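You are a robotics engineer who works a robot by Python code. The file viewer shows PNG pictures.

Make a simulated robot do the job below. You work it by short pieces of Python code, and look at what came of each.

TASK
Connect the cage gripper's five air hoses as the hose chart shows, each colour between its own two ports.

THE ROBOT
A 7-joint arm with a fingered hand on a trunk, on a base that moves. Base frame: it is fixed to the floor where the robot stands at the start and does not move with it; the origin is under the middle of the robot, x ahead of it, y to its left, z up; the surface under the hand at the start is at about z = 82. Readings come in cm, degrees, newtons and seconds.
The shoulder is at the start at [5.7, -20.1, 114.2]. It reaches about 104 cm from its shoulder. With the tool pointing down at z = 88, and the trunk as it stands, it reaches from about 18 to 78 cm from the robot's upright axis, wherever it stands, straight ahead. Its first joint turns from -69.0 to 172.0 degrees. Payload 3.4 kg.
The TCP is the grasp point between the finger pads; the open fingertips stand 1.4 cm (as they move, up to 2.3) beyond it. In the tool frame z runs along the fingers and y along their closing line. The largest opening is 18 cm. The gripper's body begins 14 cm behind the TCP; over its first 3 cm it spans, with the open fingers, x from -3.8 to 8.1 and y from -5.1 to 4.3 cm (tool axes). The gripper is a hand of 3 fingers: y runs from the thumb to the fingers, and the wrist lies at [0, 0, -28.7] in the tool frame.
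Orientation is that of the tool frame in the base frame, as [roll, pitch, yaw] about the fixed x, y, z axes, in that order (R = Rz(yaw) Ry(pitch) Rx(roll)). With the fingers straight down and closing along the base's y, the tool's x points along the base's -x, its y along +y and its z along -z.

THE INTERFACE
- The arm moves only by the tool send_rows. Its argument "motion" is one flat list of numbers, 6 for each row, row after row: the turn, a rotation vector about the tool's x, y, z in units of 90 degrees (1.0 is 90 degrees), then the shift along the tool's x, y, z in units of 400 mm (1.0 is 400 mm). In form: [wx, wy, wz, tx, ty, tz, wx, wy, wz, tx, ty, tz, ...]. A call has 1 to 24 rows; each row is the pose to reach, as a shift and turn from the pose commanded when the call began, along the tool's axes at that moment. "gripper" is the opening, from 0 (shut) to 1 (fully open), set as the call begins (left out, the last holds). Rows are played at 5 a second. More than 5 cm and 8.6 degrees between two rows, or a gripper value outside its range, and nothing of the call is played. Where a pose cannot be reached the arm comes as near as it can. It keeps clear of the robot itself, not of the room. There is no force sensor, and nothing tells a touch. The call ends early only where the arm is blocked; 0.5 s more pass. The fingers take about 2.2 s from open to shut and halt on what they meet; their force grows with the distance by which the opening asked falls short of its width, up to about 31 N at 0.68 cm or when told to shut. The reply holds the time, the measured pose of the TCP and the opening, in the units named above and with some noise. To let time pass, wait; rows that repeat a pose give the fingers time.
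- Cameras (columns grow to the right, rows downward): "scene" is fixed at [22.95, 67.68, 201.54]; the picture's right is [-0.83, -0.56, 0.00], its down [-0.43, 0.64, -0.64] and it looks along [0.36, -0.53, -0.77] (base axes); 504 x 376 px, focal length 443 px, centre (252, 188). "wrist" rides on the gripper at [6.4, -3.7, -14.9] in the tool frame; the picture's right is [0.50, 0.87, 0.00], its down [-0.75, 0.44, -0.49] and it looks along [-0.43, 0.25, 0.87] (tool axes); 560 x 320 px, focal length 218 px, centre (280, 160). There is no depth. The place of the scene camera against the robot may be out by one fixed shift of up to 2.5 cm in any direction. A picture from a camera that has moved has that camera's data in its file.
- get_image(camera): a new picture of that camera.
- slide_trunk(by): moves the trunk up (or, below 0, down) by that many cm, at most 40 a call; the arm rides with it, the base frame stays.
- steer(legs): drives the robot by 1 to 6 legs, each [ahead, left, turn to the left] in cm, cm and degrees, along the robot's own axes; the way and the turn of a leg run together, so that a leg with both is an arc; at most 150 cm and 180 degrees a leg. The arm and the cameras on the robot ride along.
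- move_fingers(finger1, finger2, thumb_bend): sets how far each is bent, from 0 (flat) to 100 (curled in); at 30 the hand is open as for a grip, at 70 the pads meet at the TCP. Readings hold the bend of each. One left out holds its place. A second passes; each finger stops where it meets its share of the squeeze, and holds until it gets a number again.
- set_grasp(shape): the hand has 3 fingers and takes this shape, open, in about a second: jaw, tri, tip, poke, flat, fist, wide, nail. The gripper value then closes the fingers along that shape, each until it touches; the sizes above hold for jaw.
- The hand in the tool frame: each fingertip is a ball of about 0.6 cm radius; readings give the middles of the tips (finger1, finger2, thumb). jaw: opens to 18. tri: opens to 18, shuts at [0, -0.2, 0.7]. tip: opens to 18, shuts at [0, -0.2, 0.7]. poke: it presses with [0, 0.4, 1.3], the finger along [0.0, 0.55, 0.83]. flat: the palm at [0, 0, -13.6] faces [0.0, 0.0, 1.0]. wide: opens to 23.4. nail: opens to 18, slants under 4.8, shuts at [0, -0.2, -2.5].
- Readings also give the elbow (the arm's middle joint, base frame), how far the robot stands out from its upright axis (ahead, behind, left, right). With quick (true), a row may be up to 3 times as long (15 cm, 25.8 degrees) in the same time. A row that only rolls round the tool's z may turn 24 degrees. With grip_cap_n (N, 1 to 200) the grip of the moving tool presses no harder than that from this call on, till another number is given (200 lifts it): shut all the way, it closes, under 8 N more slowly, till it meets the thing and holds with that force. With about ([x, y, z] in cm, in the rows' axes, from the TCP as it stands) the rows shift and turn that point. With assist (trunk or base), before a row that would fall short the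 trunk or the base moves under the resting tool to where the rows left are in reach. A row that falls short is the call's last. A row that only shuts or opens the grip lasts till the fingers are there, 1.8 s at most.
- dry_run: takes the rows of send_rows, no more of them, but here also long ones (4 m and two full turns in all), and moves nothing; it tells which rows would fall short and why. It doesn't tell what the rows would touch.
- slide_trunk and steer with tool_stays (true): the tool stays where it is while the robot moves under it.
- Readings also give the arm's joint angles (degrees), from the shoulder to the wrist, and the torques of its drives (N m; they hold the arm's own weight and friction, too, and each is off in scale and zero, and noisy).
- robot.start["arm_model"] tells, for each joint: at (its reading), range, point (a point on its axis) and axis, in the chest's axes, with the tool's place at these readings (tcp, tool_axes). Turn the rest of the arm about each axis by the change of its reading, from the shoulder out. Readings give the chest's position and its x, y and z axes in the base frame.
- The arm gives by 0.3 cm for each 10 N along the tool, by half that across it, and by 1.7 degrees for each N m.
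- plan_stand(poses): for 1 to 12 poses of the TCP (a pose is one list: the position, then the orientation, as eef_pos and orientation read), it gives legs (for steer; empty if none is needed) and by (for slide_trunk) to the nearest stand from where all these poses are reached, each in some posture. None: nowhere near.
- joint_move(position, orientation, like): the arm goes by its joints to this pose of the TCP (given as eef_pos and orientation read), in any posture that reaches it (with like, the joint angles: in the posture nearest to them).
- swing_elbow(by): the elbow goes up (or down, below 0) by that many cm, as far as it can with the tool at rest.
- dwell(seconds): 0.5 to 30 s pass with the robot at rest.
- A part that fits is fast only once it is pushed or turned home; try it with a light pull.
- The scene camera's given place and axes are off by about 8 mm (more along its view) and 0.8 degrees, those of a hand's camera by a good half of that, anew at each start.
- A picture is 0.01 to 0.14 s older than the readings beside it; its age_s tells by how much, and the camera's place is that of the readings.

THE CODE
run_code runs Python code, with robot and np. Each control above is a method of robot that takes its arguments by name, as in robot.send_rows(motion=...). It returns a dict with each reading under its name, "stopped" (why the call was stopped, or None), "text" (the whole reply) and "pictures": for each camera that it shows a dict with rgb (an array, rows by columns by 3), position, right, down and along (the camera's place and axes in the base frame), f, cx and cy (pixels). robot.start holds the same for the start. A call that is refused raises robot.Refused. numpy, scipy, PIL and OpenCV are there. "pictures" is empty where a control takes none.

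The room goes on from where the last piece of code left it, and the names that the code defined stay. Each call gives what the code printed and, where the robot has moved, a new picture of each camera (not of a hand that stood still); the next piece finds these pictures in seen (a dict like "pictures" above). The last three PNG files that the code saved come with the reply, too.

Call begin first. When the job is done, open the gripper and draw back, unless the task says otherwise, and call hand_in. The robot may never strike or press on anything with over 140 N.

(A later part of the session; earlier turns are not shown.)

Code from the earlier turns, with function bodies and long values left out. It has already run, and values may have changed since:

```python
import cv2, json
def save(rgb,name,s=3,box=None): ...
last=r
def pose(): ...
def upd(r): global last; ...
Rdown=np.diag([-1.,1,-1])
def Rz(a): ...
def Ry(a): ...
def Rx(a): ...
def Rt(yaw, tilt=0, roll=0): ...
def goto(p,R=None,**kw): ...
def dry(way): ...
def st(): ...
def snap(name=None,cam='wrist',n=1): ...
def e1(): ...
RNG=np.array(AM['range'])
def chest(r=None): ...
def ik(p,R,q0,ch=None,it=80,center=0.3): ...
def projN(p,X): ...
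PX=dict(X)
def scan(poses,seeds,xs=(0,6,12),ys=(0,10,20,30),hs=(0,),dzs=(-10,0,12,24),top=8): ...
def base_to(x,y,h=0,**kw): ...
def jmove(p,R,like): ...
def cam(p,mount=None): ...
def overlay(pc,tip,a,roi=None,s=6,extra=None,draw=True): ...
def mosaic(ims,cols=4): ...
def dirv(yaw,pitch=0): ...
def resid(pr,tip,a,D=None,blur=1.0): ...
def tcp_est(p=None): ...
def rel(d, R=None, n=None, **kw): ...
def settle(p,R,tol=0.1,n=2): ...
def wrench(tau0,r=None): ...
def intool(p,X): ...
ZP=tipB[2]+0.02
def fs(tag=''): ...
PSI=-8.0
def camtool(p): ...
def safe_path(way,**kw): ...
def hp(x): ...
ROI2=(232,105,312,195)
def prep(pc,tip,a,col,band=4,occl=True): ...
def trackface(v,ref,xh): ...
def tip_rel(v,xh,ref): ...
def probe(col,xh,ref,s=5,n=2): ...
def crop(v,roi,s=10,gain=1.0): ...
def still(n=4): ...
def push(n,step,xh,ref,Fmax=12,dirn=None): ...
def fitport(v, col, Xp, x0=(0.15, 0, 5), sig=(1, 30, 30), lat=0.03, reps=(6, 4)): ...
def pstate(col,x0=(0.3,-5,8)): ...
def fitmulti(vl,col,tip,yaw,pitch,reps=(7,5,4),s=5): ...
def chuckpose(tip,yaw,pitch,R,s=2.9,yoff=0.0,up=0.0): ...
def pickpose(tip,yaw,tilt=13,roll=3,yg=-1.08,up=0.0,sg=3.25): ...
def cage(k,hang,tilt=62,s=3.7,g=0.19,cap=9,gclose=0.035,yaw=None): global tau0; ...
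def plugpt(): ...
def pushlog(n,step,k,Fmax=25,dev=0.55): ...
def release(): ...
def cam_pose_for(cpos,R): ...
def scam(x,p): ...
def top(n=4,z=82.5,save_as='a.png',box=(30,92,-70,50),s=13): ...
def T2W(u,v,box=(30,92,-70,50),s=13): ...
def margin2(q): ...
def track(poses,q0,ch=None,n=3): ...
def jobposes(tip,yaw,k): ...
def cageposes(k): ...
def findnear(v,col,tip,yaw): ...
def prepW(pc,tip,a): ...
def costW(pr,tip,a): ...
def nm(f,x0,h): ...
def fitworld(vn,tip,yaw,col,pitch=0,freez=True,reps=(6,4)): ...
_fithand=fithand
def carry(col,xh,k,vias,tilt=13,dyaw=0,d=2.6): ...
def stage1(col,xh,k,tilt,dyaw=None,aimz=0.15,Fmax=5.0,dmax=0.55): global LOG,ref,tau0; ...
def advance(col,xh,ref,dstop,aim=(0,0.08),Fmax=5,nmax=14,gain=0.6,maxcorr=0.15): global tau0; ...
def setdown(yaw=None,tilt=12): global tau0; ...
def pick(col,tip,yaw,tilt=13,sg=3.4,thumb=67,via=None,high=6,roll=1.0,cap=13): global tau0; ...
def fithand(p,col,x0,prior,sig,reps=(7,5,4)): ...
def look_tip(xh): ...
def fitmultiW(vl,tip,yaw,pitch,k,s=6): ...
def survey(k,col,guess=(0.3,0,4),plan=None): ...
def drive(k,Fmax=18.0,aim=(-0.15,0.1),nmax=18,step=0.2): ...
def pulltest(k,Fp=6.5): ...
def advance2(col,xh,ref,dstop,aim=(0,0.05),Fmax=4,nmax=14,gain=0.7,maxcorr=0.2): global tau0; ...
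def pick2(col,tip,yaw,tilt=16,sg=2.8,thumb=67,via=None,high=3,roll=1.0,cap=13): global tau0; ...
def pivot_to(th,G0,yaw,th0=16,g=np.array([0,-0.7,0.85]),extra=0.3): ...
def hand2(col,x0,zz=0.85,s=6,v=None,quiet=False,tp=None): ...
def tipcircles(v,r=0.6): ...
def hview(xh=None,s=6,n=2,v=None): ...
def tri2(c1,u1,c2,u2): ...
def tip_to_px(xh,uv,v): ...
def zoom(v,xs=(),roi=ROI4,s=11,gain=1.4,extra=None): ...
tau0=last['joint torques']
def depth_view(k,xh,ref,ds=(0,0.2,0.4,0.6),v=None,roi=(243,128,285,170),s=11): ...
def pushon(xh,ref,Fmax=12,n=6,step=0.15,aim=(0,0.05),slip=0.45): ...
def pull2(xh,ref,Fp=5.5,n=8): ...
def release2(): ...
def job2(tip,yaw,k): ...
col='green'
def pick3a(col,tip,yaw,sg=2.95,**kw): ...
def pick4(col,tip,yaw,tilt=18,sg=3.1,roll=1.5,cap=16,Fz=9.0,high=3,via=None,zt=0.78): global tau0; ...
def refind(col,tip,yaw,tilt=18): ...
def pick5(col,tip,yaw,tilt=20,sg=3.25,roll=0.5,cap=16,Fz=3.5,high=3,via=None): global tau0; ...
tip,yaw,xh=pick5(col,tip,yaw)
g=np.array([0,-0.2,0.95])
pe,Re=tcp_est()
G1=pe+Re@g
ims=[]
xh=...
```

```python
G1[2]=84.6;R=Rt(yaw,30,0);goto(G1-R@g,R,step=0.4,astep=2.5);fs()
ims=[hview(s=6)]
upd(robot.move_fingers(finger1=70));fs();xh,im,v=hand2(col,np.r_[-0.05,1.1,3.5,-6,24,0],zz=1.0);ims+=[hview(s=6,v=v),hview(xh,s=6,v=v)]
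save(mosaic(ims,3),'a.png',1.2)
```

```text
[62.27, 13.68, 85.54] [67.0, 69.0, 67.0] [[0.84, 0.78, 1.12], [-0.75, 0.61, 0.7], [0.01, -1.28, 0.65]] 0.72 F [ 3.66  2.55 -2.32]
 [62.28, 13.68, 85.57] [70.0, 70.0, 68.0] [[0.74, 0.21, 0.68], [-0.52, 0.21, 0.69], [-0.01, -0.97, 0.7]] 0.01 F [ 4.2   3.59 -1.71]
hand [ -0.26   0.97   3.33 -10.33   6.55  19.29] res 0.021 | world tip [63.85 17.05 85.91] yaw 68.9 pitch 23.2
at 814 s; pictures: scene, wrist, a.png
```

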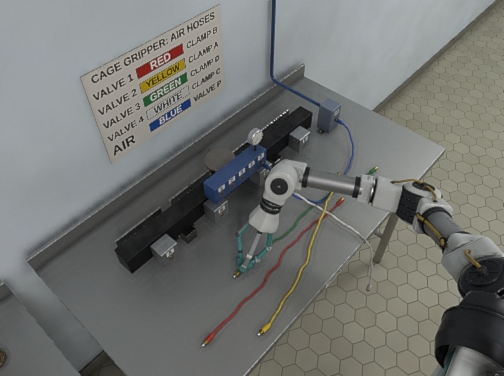

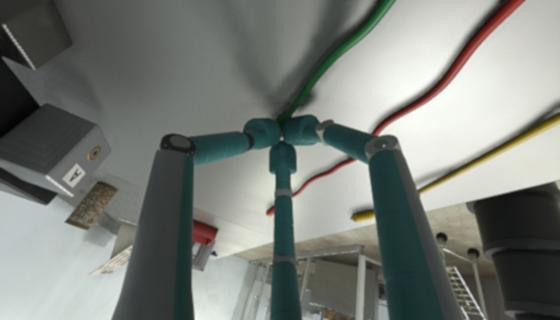

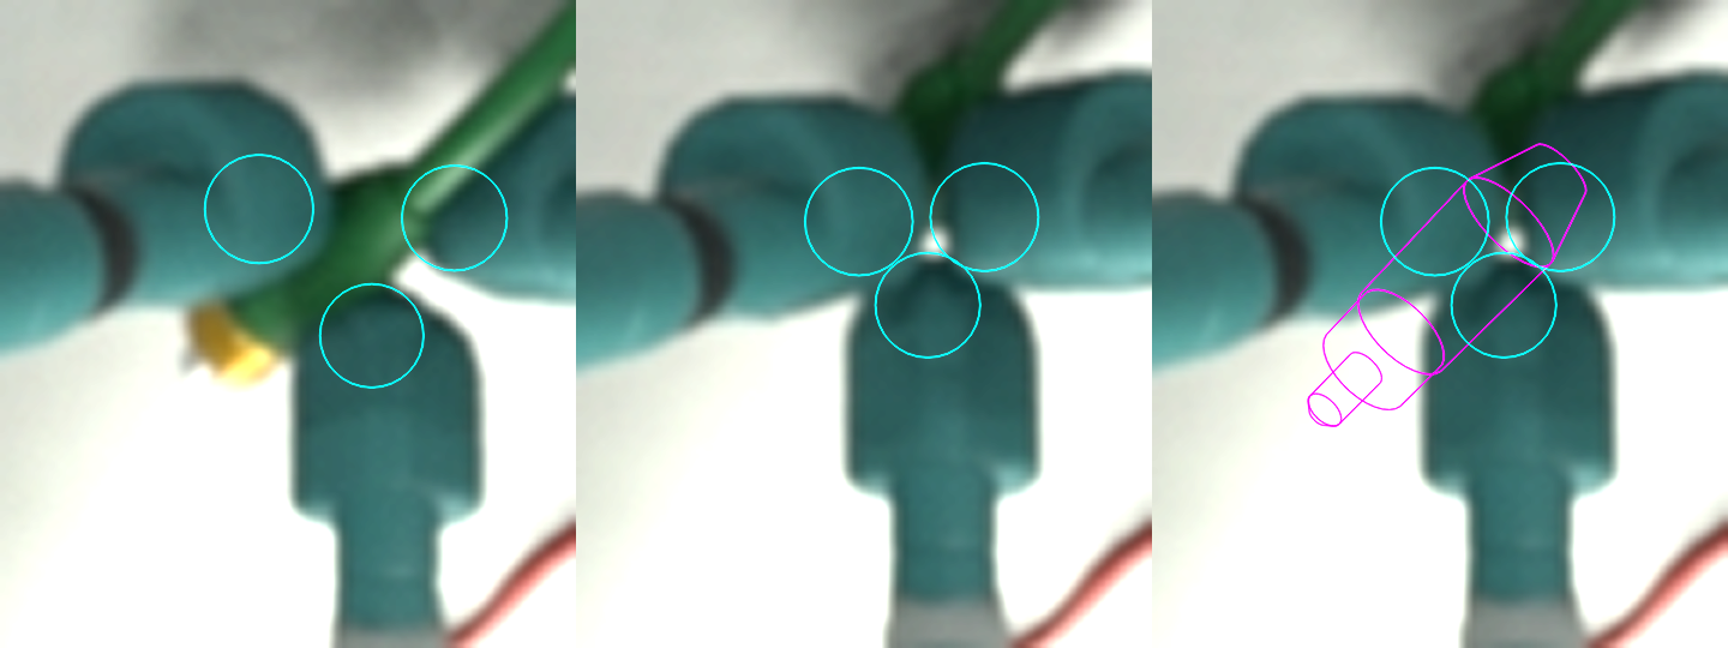

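```python
upd(robot.move_fingers(thumb_bend=60,finger1=64,finger2=64));rel([0,0,5],step=1)
print(RNG)
out=[]
for b in [62,64,65,66,67,68]:
    upd(robot.move_fingers(finger1=b,finger2=b,thumb_bend=b));print(b,last['bend'],last['fingertips'])
```

```text
[[ -66.  170.]
 [ -23.  147.]
 [-147.  147.]
 [   2.  144.]
 [-164.  164.]
 [-115.  115.]
 [-172.  172.]]
62 [62.0, 62.0, 62.0] [[2.04, 1.14, 0.65], [-2.1, 1.19, 0.67], [-0.01, -2.38, 0.7]]
64 [64.0, 64.0, 64.0] [[1.73, 0.98, 0.73], [-1.84, 1.06, 0.69], [0.01, -2.0, 0.77]]
65 [65.0, 65.0, 65.0] [[1.48, 0.9, 0.69], [-1.43, 0.89, 0.75], [0.04, -1.82, 0.7]]
66 [66.0, 66.0, 65.0] [[1.42, 0.81, 0.78], [-1.32, 0.83, 0.72], [0.0, -1.67, 0.68]]
67 [67.0, 67.0, 67.0] [[1.25, 0.72, 0.73], [-1.22, 0.67, 0.63], [0.05, -1.33, 0.7]]
68 [68.0, 68.0, 67.0] [[1.0, 0.49, 0.73], [-1.02, 0.53, 0.73], [0.02, -1.06, 0.69]]
at 822 s; pictures: scene, wrist
```

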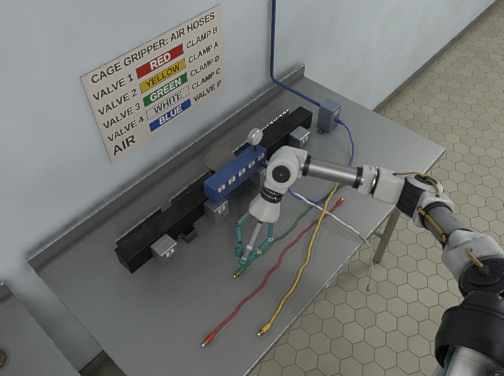

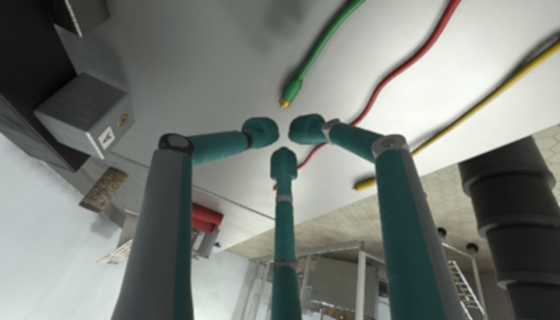

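```python
def RP(yaw,tilt=50,roll=0): return Rz(yaw)@Rx(roll)@Ry(-tilt)@Rz(90)@Rdown
MP=np.array([0,0.66,0.72])
hp_old=hp
def hpP(x):
    # x: offset to the left, offset up, s at the pinch, yaw (to the left), angle out of the tips' plane
    ps,ph=np.radians(x[3]),np.radians(x[4])
    f=np.array([0,-np.cos(ph),np.sin(ph)]);up=np.array([0,-np.sin(ph),-np.cos(ph)]);left=np.array([-1.,0,0])
    a=f*np.cos(ps)+left*np.sin(ps)
    return MP+x[0]*left+x[1]*up+a*x[2],a
hp=hpP
R=RP(0,50);t,a=hp([0,0,3,0,50]);print(R@a,R@(t-MP),R@np.array([-1.,0,0]))
ct=camtool(snap());print(projN(ct,np.array([t,t-a*4.5])))
def poseP(tip,yaw,tilt=50,sg=3.0,up=0.0):
    R=RP(yaw,tilt);G=np.array(tip)-dirv(yaw)*sg;G[2]=ZP+up
    return G-R@MP,R
def jobP(tip,yaw,k,tilt=50):
    p,R=poseP(tip,yaw,tilt)
    return [(p+[0,0,8],R),(p,R),(p+[0,0,6],R),(PX[k]-10*e1()+[0,0,1],RP(PSI+10,tilt)),(PX[k]-2*e1()+[0,0,1],RP(PSI,tilt))]
tipg=np.array([63.6,18,ZP]);st()
res=scan(jobP(tipg,76,'3'),[last['joint angles'],[60,55,-60,85,-80,50,-50]],xs=(0,4,8),ys=(18,25,33,40),dzs=(-10,0,10),top=6)
print(track(jobP(tipg,76,'3'),last['joint angles'],chest()))
```

```text
[ 1. -0.  0.] [ 3. -0. -0.] [0. 1. 0.]
[[269.35 123.9 ]
 [299.78 156.56]]
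pos [62.19, 13.79, 90.39] ori [-179.7, 30.2, -99.7] w 0.38 q [49.1, 51.1, -45.0, 83.7, -90.5, 80.3, 29.6] base [4.47, 33.32, -0.2] trunk [-37.0, 17.2]
35 (0, 40, 0, -10) [ 54.14  57.21 -59.07  66.66 -56.54  69.31 -84.45] [  75.15   68.15  -66.05   84.53 -118.77   52.37   28.8 ] [ 22.06 -10.92 103.6 ] [ 19.39 -14.68 112.8 ]
35 (0, 40, 0, -10) [ 57.36  58.4  -65.18  67.08 -52.83  67.33 -85.73] [  76.53   68.31  -67.92   84.49 -118.38   51.9    29.14] [ 22.15 -11.31 104.75] [ 19.38 -14.72 113.12]
34 (0, 33, 0, -10) [ 53.3   53.91 -57.95  73.23 -61.99  64.34 -76.09] [  78.49   64.12  -69.45   90.86 -125.44   57.7    39.95] [ 23.25 -16.55 102.3 ] [ 21.91 -20.37 113.05]
34 (0, 25, 0, -10) [ 54.25  48.74 -59.03  77.97 -68.42  59.57 -66.78] [  84.18   57.79  -76.12   95.4  -130.45   63.37   51.49] [ 25.5  -22.17 101.04] [ 25.72 -25.96 114.15]
33 (0, 25, 0, -10) [ 57.65  50.14 -65.16  78.28 -64.48  56.84 -68.04] [  85.26   57.86  -77.58   95.36 -130.14   62.94   51.95] [ 25.74 -22.73 102.48] [ 25.72 -25.97 114.51]
33 (0, 33, 0, -10) [ 56.8   55.3  -64.39  73.62 -57.99  61.89 -77.48] [  79.91   64.27  -71.36   90.82 -125.06   57.19   40.42] [ 23.41 -17.05 103.66] [ 21.92 -20.4  113.44]
([array([ 41.06,  56.09, -46.2 ,  81.13, -67.38,  64.34, -74.01]), array([ 38.58,  53.38, -52.1 ,  74.51, -63.94,  58.99, -83.61]), array([ 44.12,  57.58, -54.63,  80.09, -62.46,  59.91, -77.75]), array([  46.67,   79.65,  -52.45,  109.71, -128.39,   42.85,   39.45]), array([  56.64,   66.9 ,  -56.69,   98.23, -136.05,   53.14,   45.72])], np.float64(22.169566385065597), np.float64(8.796152921040581e-14))
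at 822 s; pictures: none, as the robot has not moved
```

```python
upd(robot.move_fingers(finger1=64,finger2=64,thumb_bend=58))
rel([0,0,8],step=2)
upd(robot.slide_trunk(by=-8,tool_stays=True));st()
p,R=poseP(tipg,76,50,up=7)
safe_path([(p+[0,0,6],R),(p,R)],step=2,astep=7);st()
v=snap(n=3);tip,yaw,im=findnear(v,col,tipg,76);save(im,'a.png',1.0)
```

```text
pos [62.29, 13.71, 98.41] ori [-179.7, 30.2, -99.7] w 3.38 q [64.3, 51.9, -40.2, 89.0, -86.1, 94.8, 40.4] base [4.47, 33.32, -0.2] trunk [-29.0, 25.2]
pos [62.91, 15.21, 90.67] ori [-130.0, 0.3, -14.0] w 3.38 q [39.4, 53.1, -28.3, 88.3, -76.9, 75.6, -62.5] base [4.47, 33.32, -0.2] trunk [-29.0, 25.2]
plug [63.33 17.77 82.69 84.47  0.45] score 0.32 from guess [-0.27 -0.23 -0.  ]
at 830 s; pictures: scene, wrist, a.png
```

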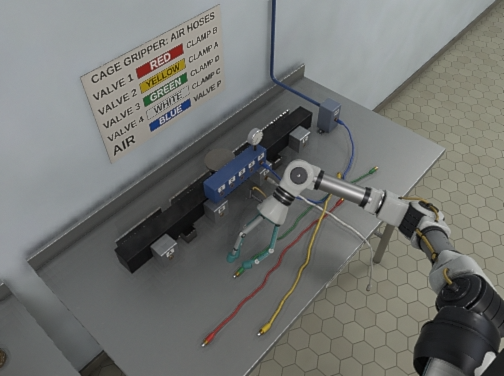

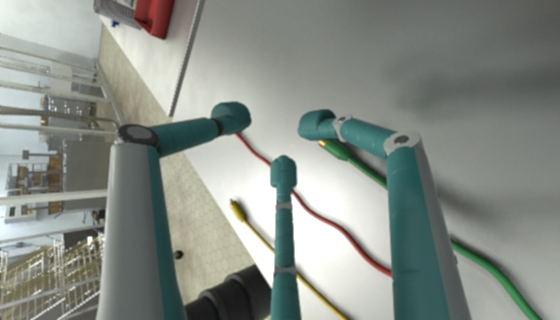

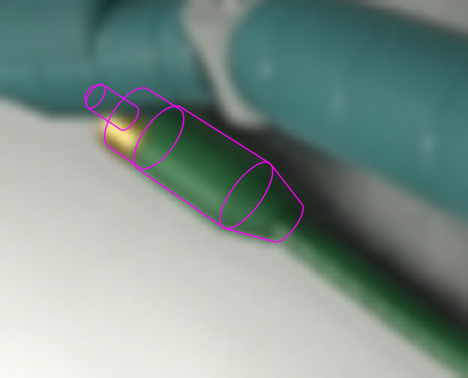

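```python
upd(robot.move_fingers(finger1=61,finger2=61,thumb_bend=58))
p,R=poseP(tip,80,50,up=2.8);safe_path([(p,R)],step=1.0,astep=4);settle(p,R,tol=0.12)
v=snap(n=3);tip,yaw,im=findnear(v,col,tip,80)
ROI5=(245,100,335,190)
save(mosaic([im,overlay(cam(v),tip,dirv(yaw),ROI5,s=6)],2),'a.png',1.0)
```

```text
plug [63.34 17.75 82.69 83.49  0.33] score 0.28 from guess [ 0.01 -0.03 -0.  ]
at 833 s; pictures: scene, wrist, a.png
```

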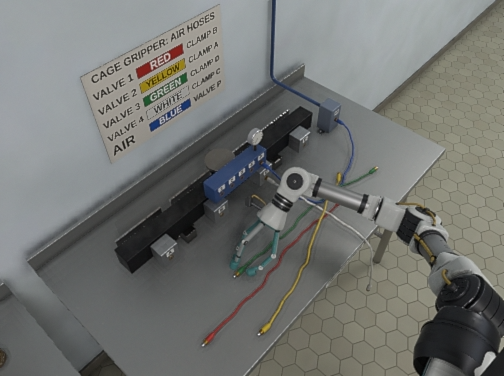

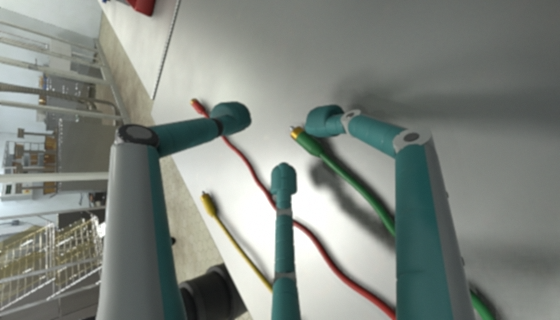

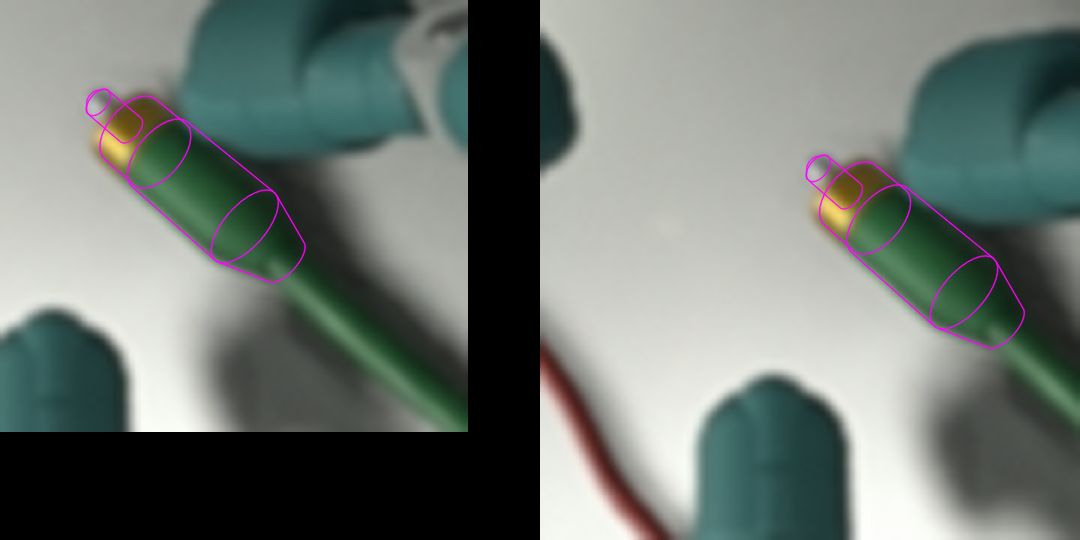

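```python
ROI2=(250,105,320,175)
def hview(xh=None,s=6,n=2,v=None,gain=1.4,circles=True):
    v=v or snap(n=n);t,a=hp(xh if xh is not None else [0,0,3,0,50])
    im=overlay(camtool(v),t,a,ROI2,s=s,extra=tipcircles(v) if circles else None,draw=xh is not None)
    return np.clip(im.astype(float)*gain,0,255).astype(np.uint8)
def downP(tip,yaw,tilt=50,sg=3.0,Fz=3.5):
    global tau0
    upd(robot.move_fingers(finger1=64,finger2=64,thumb_bend=60))
    p,R=poseP(tip,yaw,tilt,sg,up=1.1);goto(p,R,step=0.7,astep=3);settle(p,R,tol=0.08)
    upd(robot.move_fingers(finger1=65,finger2=65))
    rel([0,0,-0.45]);tau0=last['joint torques']
    for i in range(16):
        pe=np.mean([tcp_est()[0] for j in range(2)],0);e=p-pe;e[2]=0
        c=np.clip(0.6*e,-0.12,0.12) if np.linalg.norm(e)>0.07 else np.zeros(3)
        rel(c+[0,0,-0.09]);F=wrench(tau0)
        if F[2]>Fz : break
    v=snap();pe,Re=tcp_est(v)
    print('tips z',[round((pe+Re@np.array(t))[2],2) for t in last['fingertips']],'F',F.round(1),'off (fwd,left)',(Rz(yaw).T@(pe-p))[:2],last['fingertips'])
upd(robot.send_rows(motion=[0]*6,grip_cap_n=20))
downP(tip,yaw);ims=[hview()]
upd(robot.move_fingers(finger1=69,finger2=69));fs();ims.append(hview())
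save(mosaic(ims,4),'a.png',1.2)
```

```text
tips z [np.float64(82.7), np.float64(82.85), np.float64(85.5)] F [ 1.3 -0.2  4. ] off (fwd,left) [-0.03  0.1 ] [[1.2, 0.89, 0.63], [-1.45, 0.76, 0.54], [-0.04, -2.87, 0.74]]
 [63.01, 14.73, 83.61] [67.0, 67.0, 60.0] [[1.08, 0.74, 0.77], [-1.05, 0.71, 0.86], [-0.04, -2.87, 0.74]] 2.22 F [1.11 2.26 4.45]
at 845 s; pictures: scene, wrist, a.png
```

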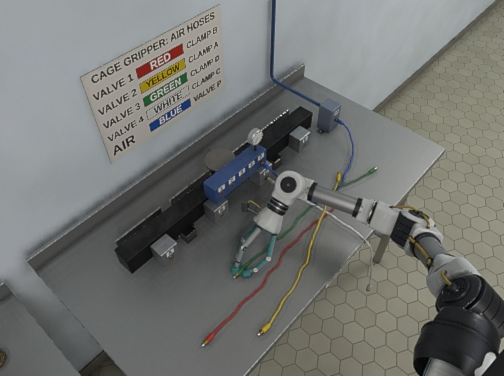

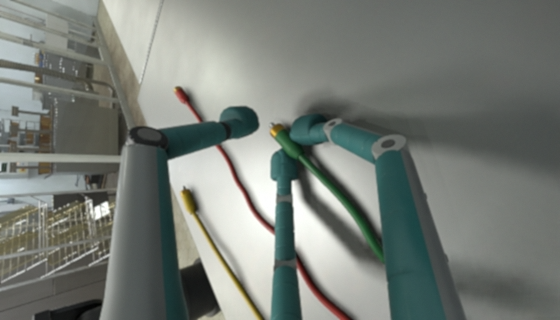

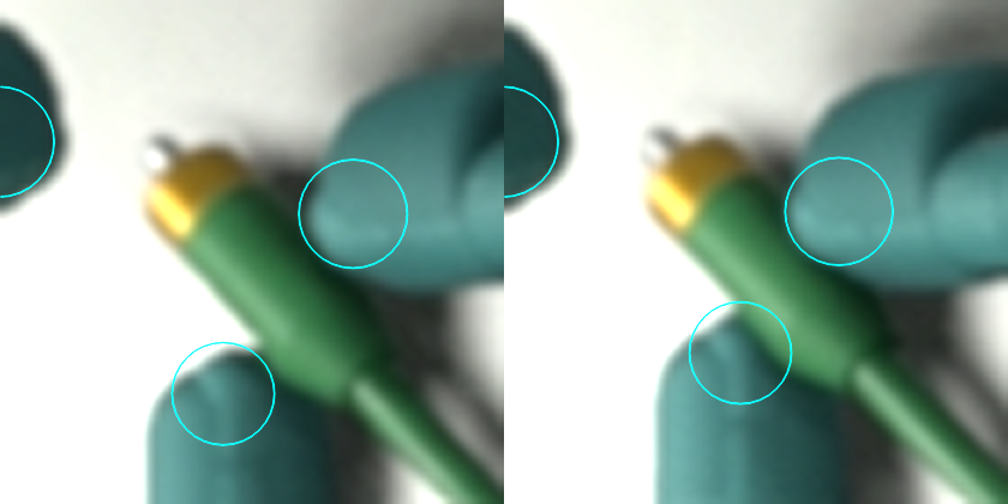

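```python
def handP(col,x0,v=None,quiet=False,sup=0.08):
    v=v or snap(n=3)
    x,sd=fithand(v,col,x0,[0,0,x0[2],0,x0[4]],[0.15,sup,0.5,20,25])
    t,a=hp(x);pe,Re=tcp_est(v);w=Re@a
    if not quiet: print('hand',x,'res %.3f'%sd,'| world tip',pe+Re@t,'yaw %.1f pitch %.1f'%(np.degrees(np.arctan2(w[1],w[0])),np.degrees(np.arcsin(w[2]))))
    return x,hview(x,v=v,circles=False),v
rel([0,0,0.5],step=0.25);fs();ims=[hview()]
upd(robot.move_fingers(finger1=69,finger2=69));fs();ims.append(hview())
rel([0,0,1.5],step=0.5);fs();xh,im,v=handP(col,[0,0,3,0,50]);ims.append(im);print(still(3))
save(mosaic(ims,4),'a.png',1.2)
```

```text
[63.02, 14.63, 84.05] [67.0, 66.0, 60.0] [[1.09, 0.92, 0.82], [-1.11, 0.88, 0.81], [-0.04, -2.87, 0.74]] 2.47 F [-0.1   0.23  1.09]
 [63.07, 14.75, 83.94] [69.0, 68.0, 60.0] [[1.14, -0.04, 0.85], [-0.99, 0.48, 0.8], [-0.04, -2.87, 0.74]] 1.53 F [ 1.    0.19 -1.15]
 [63.06, 14.63, 85.43] [69.0, 69.0, 60.0] [[0.73, 0.51, 0.73], [-0.68, 0.34, 0.71], [-0.04, -2.87, 0.74]] 1.94 F [-0.22  0.57 -0.71]
hand [-1.13 -0.    2.92  1.01 51.53  0.33] res 0.012 | world tip [64.36 17.6  84.44] yaw 84.4 pitch -1.7
[0.003, 0.003]
at 849 s; pictures: scene, wrist, a.png
```

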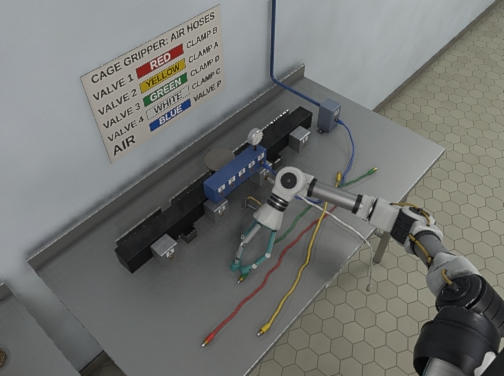

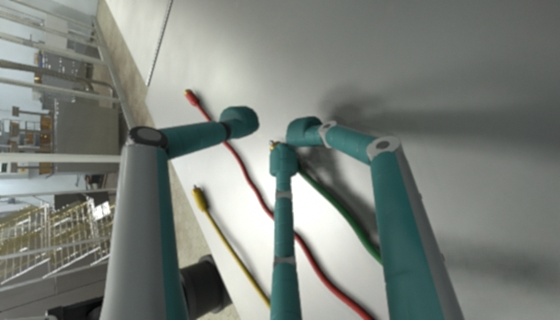

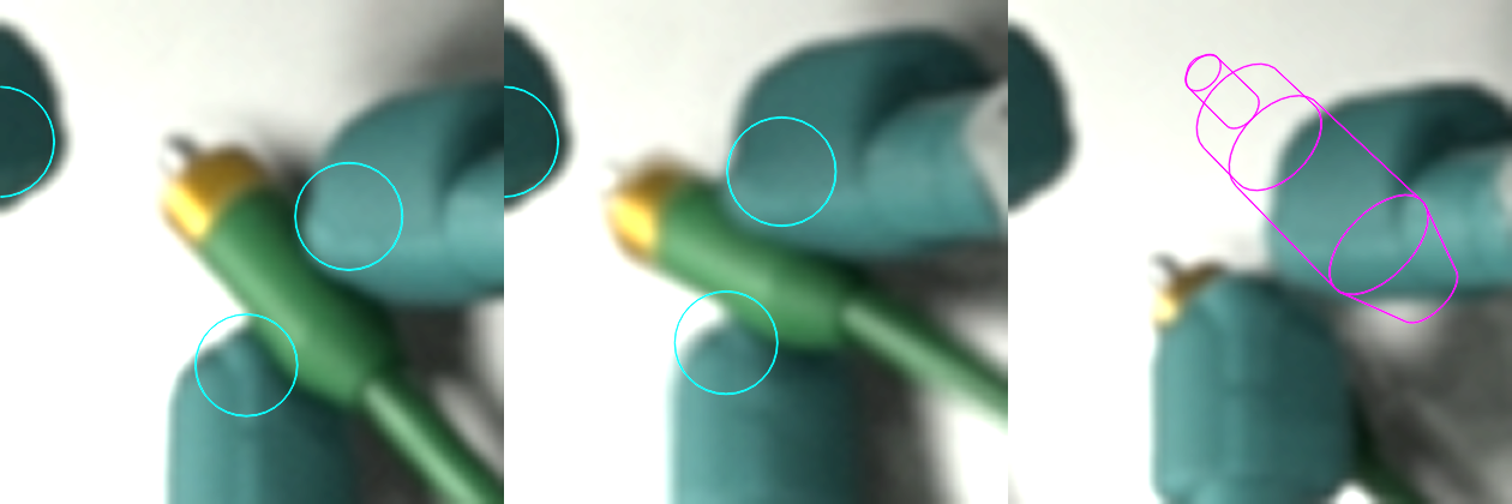

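```python
def refindP(col,tip,yaw,tilt=50,first=False):
    upd(robot.move_fingers(finger1=61,finger2=61,thumb_bend=58))
    p,R=poseP(tip,yaw,tilt,up=2.8);p0,R0=pose()
    safe_path([(p,R)],step=0.8,astep=4);settle(p,R,tol=0.12)
    v=snap(n=3);tip,yaw,im=findnear(v,col,tip,yaw);save(overlay(cam(v),tip,dirv(yaw),ROI5,s=5),'b.png',1.0)
    return tip,yaw
rel([0,0,1.0])
tip,yaw=refindP(col,np.array([62.3,17.6,ZP]),90)
```

```text
plug [61.24 17.77 82.69 87.14 -0.01] score 0.52 from guess [-1.06  0.17 -0.  ]
at 853 s; pictures: scene, wrist, b.png
```

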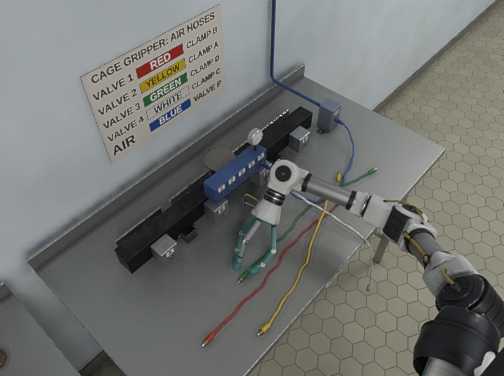

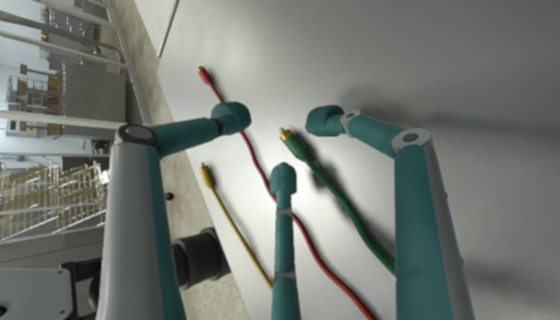

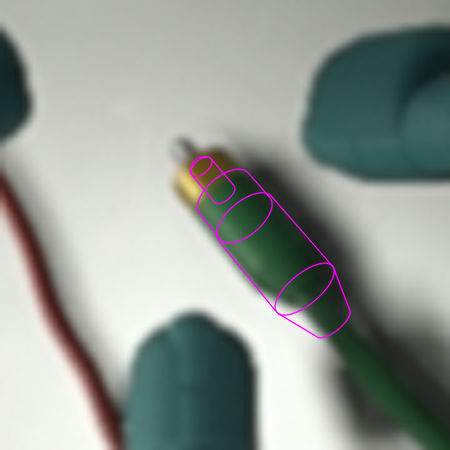

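```python
def findnear2(v,col,tip,yaw,rad=1.2):
    pc=cam(v);cands=[]
    a=dirv(yaw);n=dirv(yaw+90)
    pr=prep(pc,np.array(tip),a,col,band=14)
    for da in np.arange(-rad,rad+.01,0.3):
        for dn in np.arange(-rad,rad+.01,0.3):
            for dy in (-10,0,10):
                t=np.array(tip)+a*da+n*dn+ (dirv(yaw+dy)-a)*2.3
                cands.append((resid(pr,t,dirv(yaw+dy),blur=1.5).std(),t,yaw+dy))
    cands.sort(key=lambda c:c[0]);best=None
    for c in cands[:3]:
        x,s=fitworld([v],c[1],c[2],col,freez=False,reps=(7,4))
        pr=prep(pc,x[:3],dirv(*x[3:5]),col);sc_=resid(pr,x[:3],dirv(*x[3:5])).std()/pr[3].std(0).mean()
        if best is None or sc_<best[0]: best=(sc_,x)
    x=best[1];print('plug',x,'score %.2f'%best[0],'from guess',x[:3]-tip)
    return x[:3].copy(),x[3],overlay(pc,x[:3],dirv(x[3],x[4]),s=6)
findnear=findnear2
v=snap(n=3);tip,yaw,im=findnear(v,col,tip,yaw);save(im,'b.png',1)
upd(robot.send_rows(motion=[0]*6,grip_cap_n=14))
downP(tip,yaw);ims=[hview()]
upd(robot.move_fingers(finger1=68,finger2=68));fs();ims.append(hview())
rel([0,0,0.6],step=0.25);fs();ims.append(hview())
rel([0,0,1.2],step=0.5);fs();xh,im,v=handP(col,[0,0,3,0,50]);ims.append(im);print(still(3))
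save(mosaic(ims,4),'a.png',1.1)
```

```text
plug [61.2  18.43 82.69 88.32  0.24] score 0.33 from guess [-0.04  0.66 -0.  ]
tips z [np.float64(82.75), np.float64(82.8), np.float64(85.65)] F [-0.9 -0.1  4.3] off (fwd,left) [-0.03  0.02] [[1.59, 0.93, 0.67], [-1.57, 0.83, 0.72], [0.0, -2.95, 0.79]]
 [61.18, 15.2, 83.76] [67.0, 67.0, 60.0] [[1.05, 0.53, 0.85], [-1.34, 0.65, 0.8], [0.0, -2.95, 0.79]] 2.19 F [0.87 0.88 1.2 ]
 [61.31, 15.18, 84.2] [67.0, 65.0, 60.0] [[0.98, 0.85, 0.92], [-1.16, 1.07, 0.83], [0.0, -2.95, 0.79]] 2.38 F [ 0.25 -0.02 -1.19]
 [61.22, 15.21, 85.49] [67.0, 65.0, 60.0] [[0.98, 0.85, 0.92], [-1.16, 1.07, 0.83], [0.0, -2.95, 0.79]] 2.38 F [ 0.74  1.07 -2.33]
hand [ -1.18  -0.02   4.36 -14.66  21.93   0.6 ] res 0.092 | world tip [63.54 19.11 86.54] yaw 71.6 pitch 27.1
[0.004, 0.005]
at 866 s; pictures: scene, wrist, b.png, a.png
```

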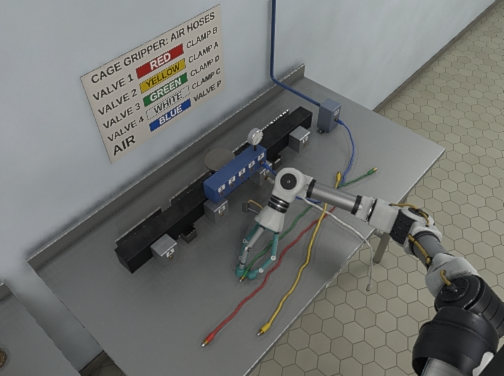

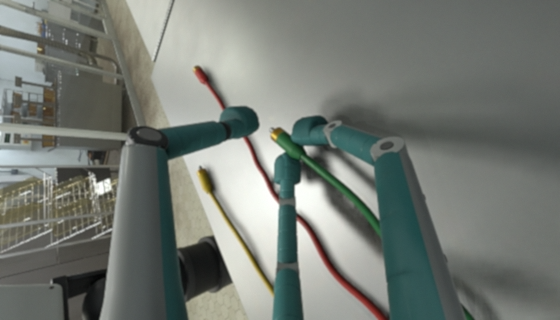

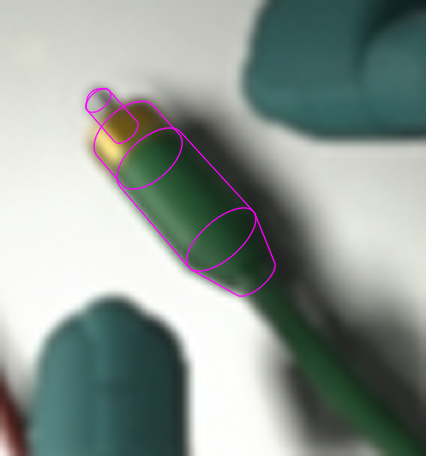

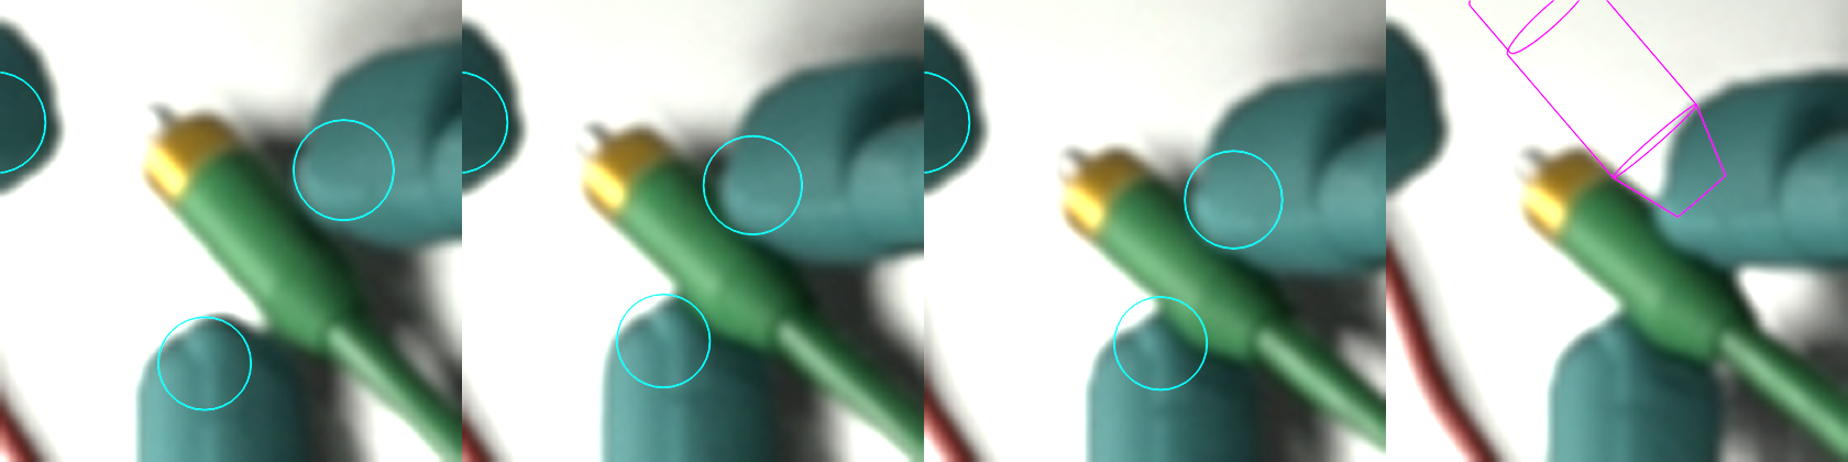

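```python
v=snap(n=4);x0=np.array([0,0,3,0,50.,0])
save(mosaic([hview(x0,v=v,gain=1),hview([0.1,-0.2,3,8,50],v=v,gain=1)],2),'a.png',1.3)
```

```text
at 866 s; pictures: a.png
```

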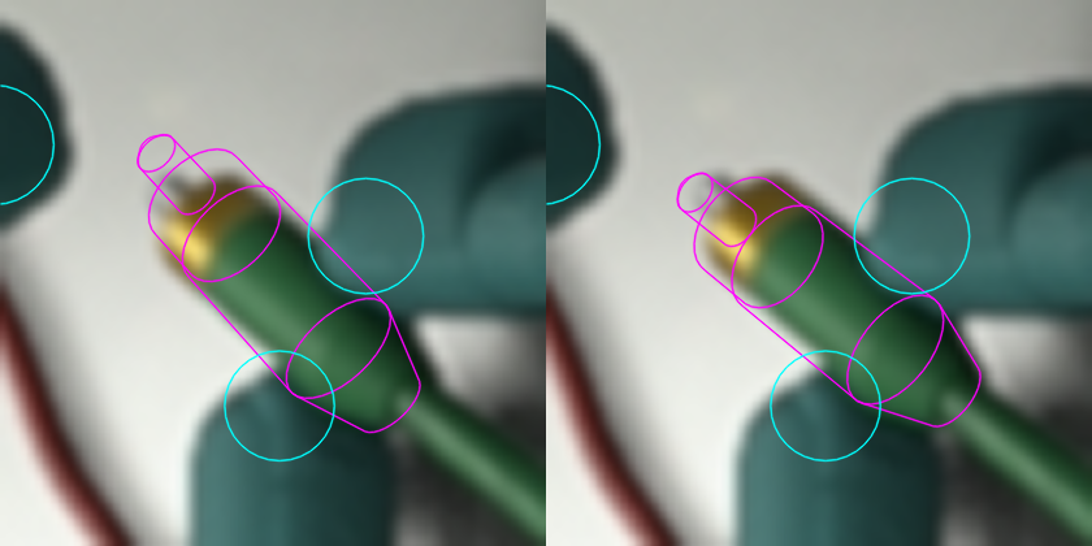

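```python
def handP(col,x0,v=None,quiet=False,sup=0.08):
    v=v or snap(n=3)
    T=np.array(v['tips']);m=(T[0]+T[1])/2-MP;ph=np.radians(x0[4])
    l0=-m[0];u0=m@np.array([0,-np.sin(ph),-np.cos(ph)])
    x0=np.array(x0,float).copy();x0[0]=l0;x0[1]=u0
    x,sd=_fithand(v,col,x0,[l0,u0,x0[2],0,x0[4]],[0.06,sup,0.5,20,25])
    t,a=hp(x);pe,Re=tcp_est(v);w=Re@a
    if not quiet: print('hand',x,'(mid %.2f %.2f)'%(l0,u0),'res %.3f'%sd,'| world tip',pe+Re@t,'yaw %.1f pitch %.1f'%(np.degrees(np.arctan2(w[1],w[0])),np.degrees(np.arcsin(w[2]))))
    return x,hview(x,v=v,circles=False,gain=1.15),v
xh,im,v=handP(col,[0,0,2.8,4,52]);ims=[im]
for b in (66,68):
    upd(robot.move_fingers(thumb_bend=b));fs();xh,im,v=handP(col,xh);ims.append(im)
save(mosaic(ims,4),'a.png',1.2)
```

```text
hand [ 0.14 -0.41  3.06  7.26 56.98  4.13] (mid 0.09 -0.33) res 0.076 | world tip [60.71 18.44 83.8 ] yaw 95.4 pitch -6.9
 [61.23, 15.19, 85.47] [68.0, 71.0, 66.0] [[0.23, 1.66, 0.69], [-0.64, -0.37, 0.34], [0.02, -1.69, 0.67]] 1.8 F [ 0.14 -0.17 -1.4 ]
hand [  0.15  -0.01   2.58 -34.09  69.29  35.04] (mid 0.21 0.12) res 0.092 | world tip [62.5  17.41 83.84] yaw 52.5 pitch -15.8
 [61.23, 15.2, 85.48] [71.0, 70.0, 68.0] [[-0.22, 1.26, 0.49], [-0.67, 0.27, 0.66], [0.02, -1.08, 0.72]] 0.88 F [ 0.63  0.55 -1.21]
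hand [  0.4   -0.14   2.38 -36.63  86.6   -0.  ] (mid 0.45 -0.05) res 0.088 | world tip [62.21 16.87 83.31] yaw 45.3 pitch -28.6
at 869 s; pictures: scene, wrist, a.png
```

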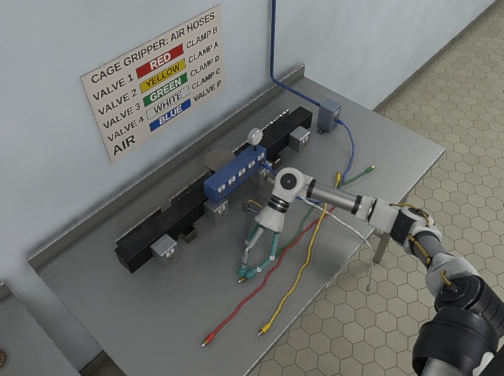

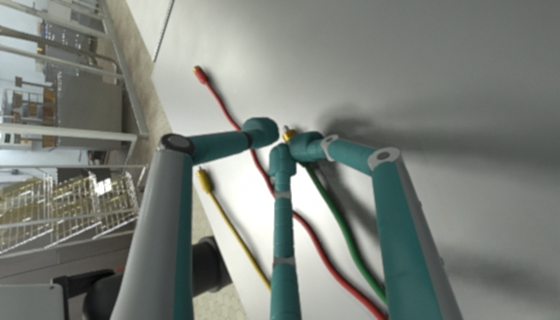

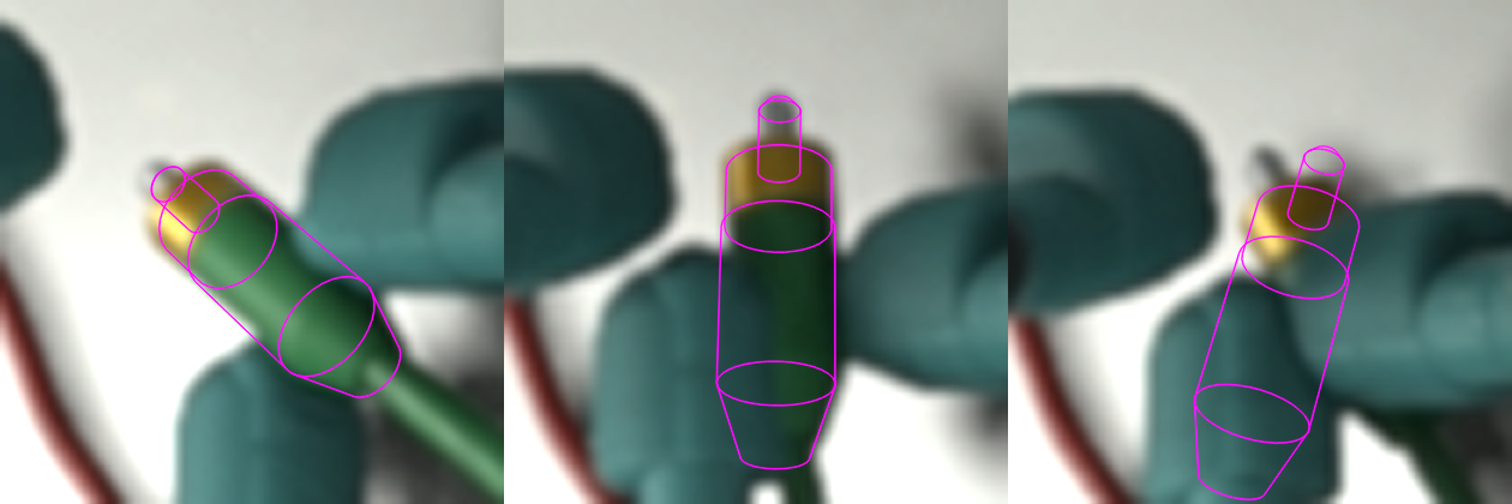

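```python
upd(robot.set_grasp(shape='jaw')) if False else None
upd(robot.move_fingers(finger1=60,finger2=60,thumb_bend=58));fs();rel([0,0,6],step=1.5)
def RC(yaw,tilt=50,roll=0): return Rz(yaw)@Rx(roll)@Ry(-tilt)@Rz(-150)@Rdown
FW=np.array([np.cos(np.pi/6),0.5,0]);LF=np.array([0.5,-np.cos(np.pi/6),0]);TZ=np.array([0,0,1.])
MC=-0.66*FW+0.75*TZ
def hpC(x):
    ps,ph=np.radians(x[3]),np.radians(x[4])
    f=FW*np.cos(ph)+TZ*np.sin(ph);up=FW*np.sin(ph)-TZ*np.cos(ph)
    a=f*np.cos(ps)+LF*np.sin(ps)
    return MC+x[0]*LF+x[1]*up+a*x[2],a
t,a=hpC([0,0,3,0,50]);R=RC(0,50);print(R@a,R@LF,projN(ct,np.array([t,t-a*4.5])))
def poseC(tip,yaw,tilt=50,sg=3.0,up=0.0):
    R=RC(yaw,tilt);G=np.array(tip)-dirv(yaw)*sg;G[2]=ZP+up
    return G-R@MC,R
def jobC(tip,yaw,k,tilt=50):
    p,R=poseC(tip,yaw,tilt)
    return [(p+[0,0,8],R),(p,R),(p+[0,0,6],R),(PX[k]-10*e1()+[0,0,1],RC(PSI+10,tilt)),(PX[k]-2*e1()+[0,0,1],RC(PSI,tilt))]
tipg=np.array([61.5,17.6,ZP]);st()
seeds=[[60,55,-60,85,-80,50,-160],[60,55,-60,85,-80,50,150],[60,55,-60,85,100,-50,0],[-10,115,0,115,80,-75,20]]
res=scan(jobC(tipg,85,'3'),seeds,xs=(0,6),ys=(18,28,40),dzs=(-10,0,10),top=10)
```

```text
[61.23, 15.2, 85.48] [60.0, 60.0, 57.0] [[2.47, 1.45, 0.67], [-2.47, 1.5, 0.72], [-0.03, -3.46, 0.79]] 4.06 F [ 0.35  0.67 -1.47]
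[ 1. -0.  0.] [0. 1. 0.] [[293.97 123.74]
 [264.02 156.44]]
pos [61.1, 15.2, 91.52] ori [-130.0, 0.1, -1.8] w 4.06 q [44.5, 51.0, -30.5, 83.2, -73.7, 85.9, -72.1] base [4.47, 33.32, -0.2] trunk [-29.0, 25.2]
31 (0, 40, 0, 10) [ 43.55  48.85 -38.19  75.38 106.89 -77.07 -19.18] [ 30.49  50.8  -25.1   99.91  28.16 -59.15  97.2 ] [ 23.11  -7.76 108.96] [ 17.98  -9.06 106.67]
25 (0, 40, 0, 0) [ 49.81  55.64 -39.83  84.83 111.92 -78.7   -9.77] [ 44.12  60.32 -34.26 104.99  38.11 -64.78 102.05] [ 22.65 -10.7  103.48] [ 19.47 -12.64 104.01]
25 (0, 40, 0, -10) [ 60.04  59.99 -42.84  89.23 117.19 -81.83  -2.07] [ 63.16  64.99 -44.95 105.77  48.37 -70.57 102.58] [ 23.05 -12.33  98.18] [ 21.14 -14.01 100.61]
24 (6, 40, 0, 10) [ 32.23  56.02 -32.76  89.5  108.29 -72.62 -15.91] [ 21.96  64.13 -28.05 111.08  27.41 -54.28 110.9 ] [ 23.33 -11.04 109.16] [ 18.42 -14.07 111.77]
23 (0, 28, 0, 10) [ 43.43  44.67 -44.24  87.48 100.45 -67.15  -5.74] [ 31.79  37.48 -27.53 105.73  14.86 -71.21 101.14] [ 24.22 -17.56 107.12] [ 21.17 -14.33 101.56]
21 (0, 18, 0, 10) [ 46.56  39.03 -52.32  92.1   93.68 -59.92   4.94] [ 33.83  25.61 -31.86 106.06   4.39 -78.71 103.01] [ 26.79 -24.35 106.11] [ 23.94 -17.2   98.63]
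17 (0, 28, 0, 0) [ 50.59  50.38 -45.17  96.27 104.52 -69.41   3.83] [ 47.14  48.98 -38.93 111.43  27.13 -77.32 109.95] [ 24.77 -20.28 101.58] [ 24.24 -19.8  100.18]
17 (6, 40, 0, 0) [ 38.42  63.19 -33.03  97.97 113.86 -74.3   -7.21] [ 36.84  72.69 -34.83 116.38  38.89 -60.2  112.06] [ 23.07 -13.65 104.02] [ 19.58 -16.29 108.49]
16 (0, 28, 0, -10) [ 60.18  53.68 -45.94 100.56 109.45 -73.16  11.72] [ 68.21  56.06 -52.45 112.86  40.42 -80.53 114.88] [ 25.9  -21.73  96.13] [ 26.32 -22.6   99.48]
15 (6, 40, 0, -10) [ 49.16  68.   -35.1  102.01 119.74 -77.82   0.39] [ 46.2   68.72 -26.88 116.95  48.1  -74.92 103.6 ] [ 23.5  -15.09  98.59] [ 22.62 -15.43  98.68]
at 871 s; pictures: scene, wrist
```

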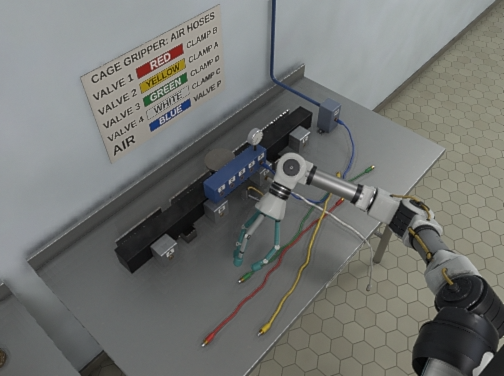

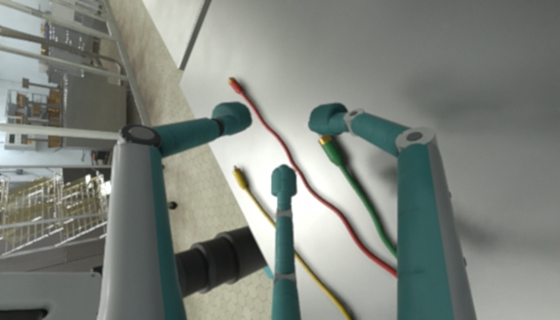

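```python
safe_path([(np.array([52,14,112.]),RP(70,35))],step=3)
upd(robot.slide_trunk(by=8));base_to(1,40);st()
R=RC(85,40);p=np.array([52,20,112.]);q,e=ik(p,R,[43,49,-38,75,107,-77,-19]);print(q,e)
jmove(p,R,q);st()
hp=hpC;ROI2=(245,105,315,175);ROI5=(228,100,318,190)
p,R=poseC(tipg,85,50,up=8);print(dry([(p,R),poseC(tipg,85,50)]))
```

```text
pos [48.58, 22.76, 120.34] ori [-145.7, -0.6, -19.7] w 4.09 q [65.0, 61.3, -29.4, 104.7, -74.8, 97.8, -27.5] base [0.67, 40.55, -0.3] trunk [-36.9, 17.3]
[ 68.08  70.76 -46.36 111.76 119.95 -82.73  17.19] 4.057926499695646e-14
pos [52.08, 18.92, 111.82] ori [156.8, -34.3, 122.1] w 4.09 q [70.8, 68.5, -47.7, 115.2, 117.6, -82.0, 23.0] base [0.75, 39.96, 0.1] trunk [-36.9, 17.3]
every row is in reach
fingertips at the last pose, as now bent (base frame): [[61.4, 17.7, 85.7], [63.6, 14.7, 82.4], [58.1, 15.0, 82.1]]
at 883 s; pictures: scene, wrist
```

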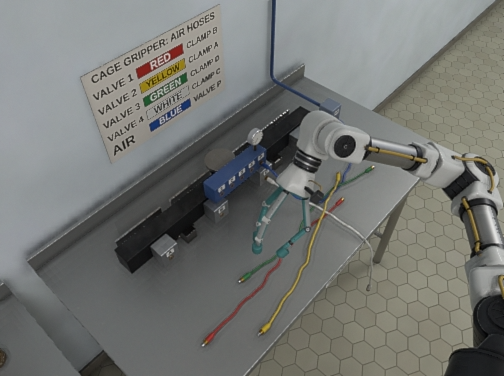

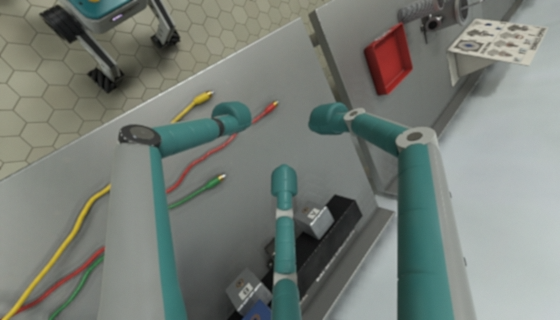

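```python
def hoverC(col,tip,yaw,tilt=50,via=None,rad=1.2):
    upd(robot.move_fingers(finger1=60,finger2=61,thumb_bend=60))
    p,R=poseC(tip,yaw,tilt,up=2.8)
    safe_path((via or [])+[(p+[0,0,3],R)],step=2,astep=6);goto(p,R,step=1);settle(p,R,tol=0.12)
    v=snap(n=3);tip,yaw,im=findnear2(v,col,tip,yaw,rad=rad);save(overlay(cam(v),tip,dirv(yaw),ROI5,s=6),'b.png',1.0)
    return tip,yaw
p,R=poseC(tipg,85,50,up=12)
tip,yaw=hoverC(col,tipg,85,via=[(p,R)]);st()
```

```text
plug [61.18 18.21 82.69 74.58  0.61] score 0.24 from guess [-0.32  0.61 -0.  ]
pos [61.17, 14.4, 86.46] ori [149.0, -41.5, 127.1] w 3.51 q [51.3, 55.6, -52.2, 79.8, 116.4, -72.6, -16.5] base [1.03, 40.14, -0.2] trunk [-36.9, 17.3]
at 892 s; pictures: scene, wrist, b.png
```

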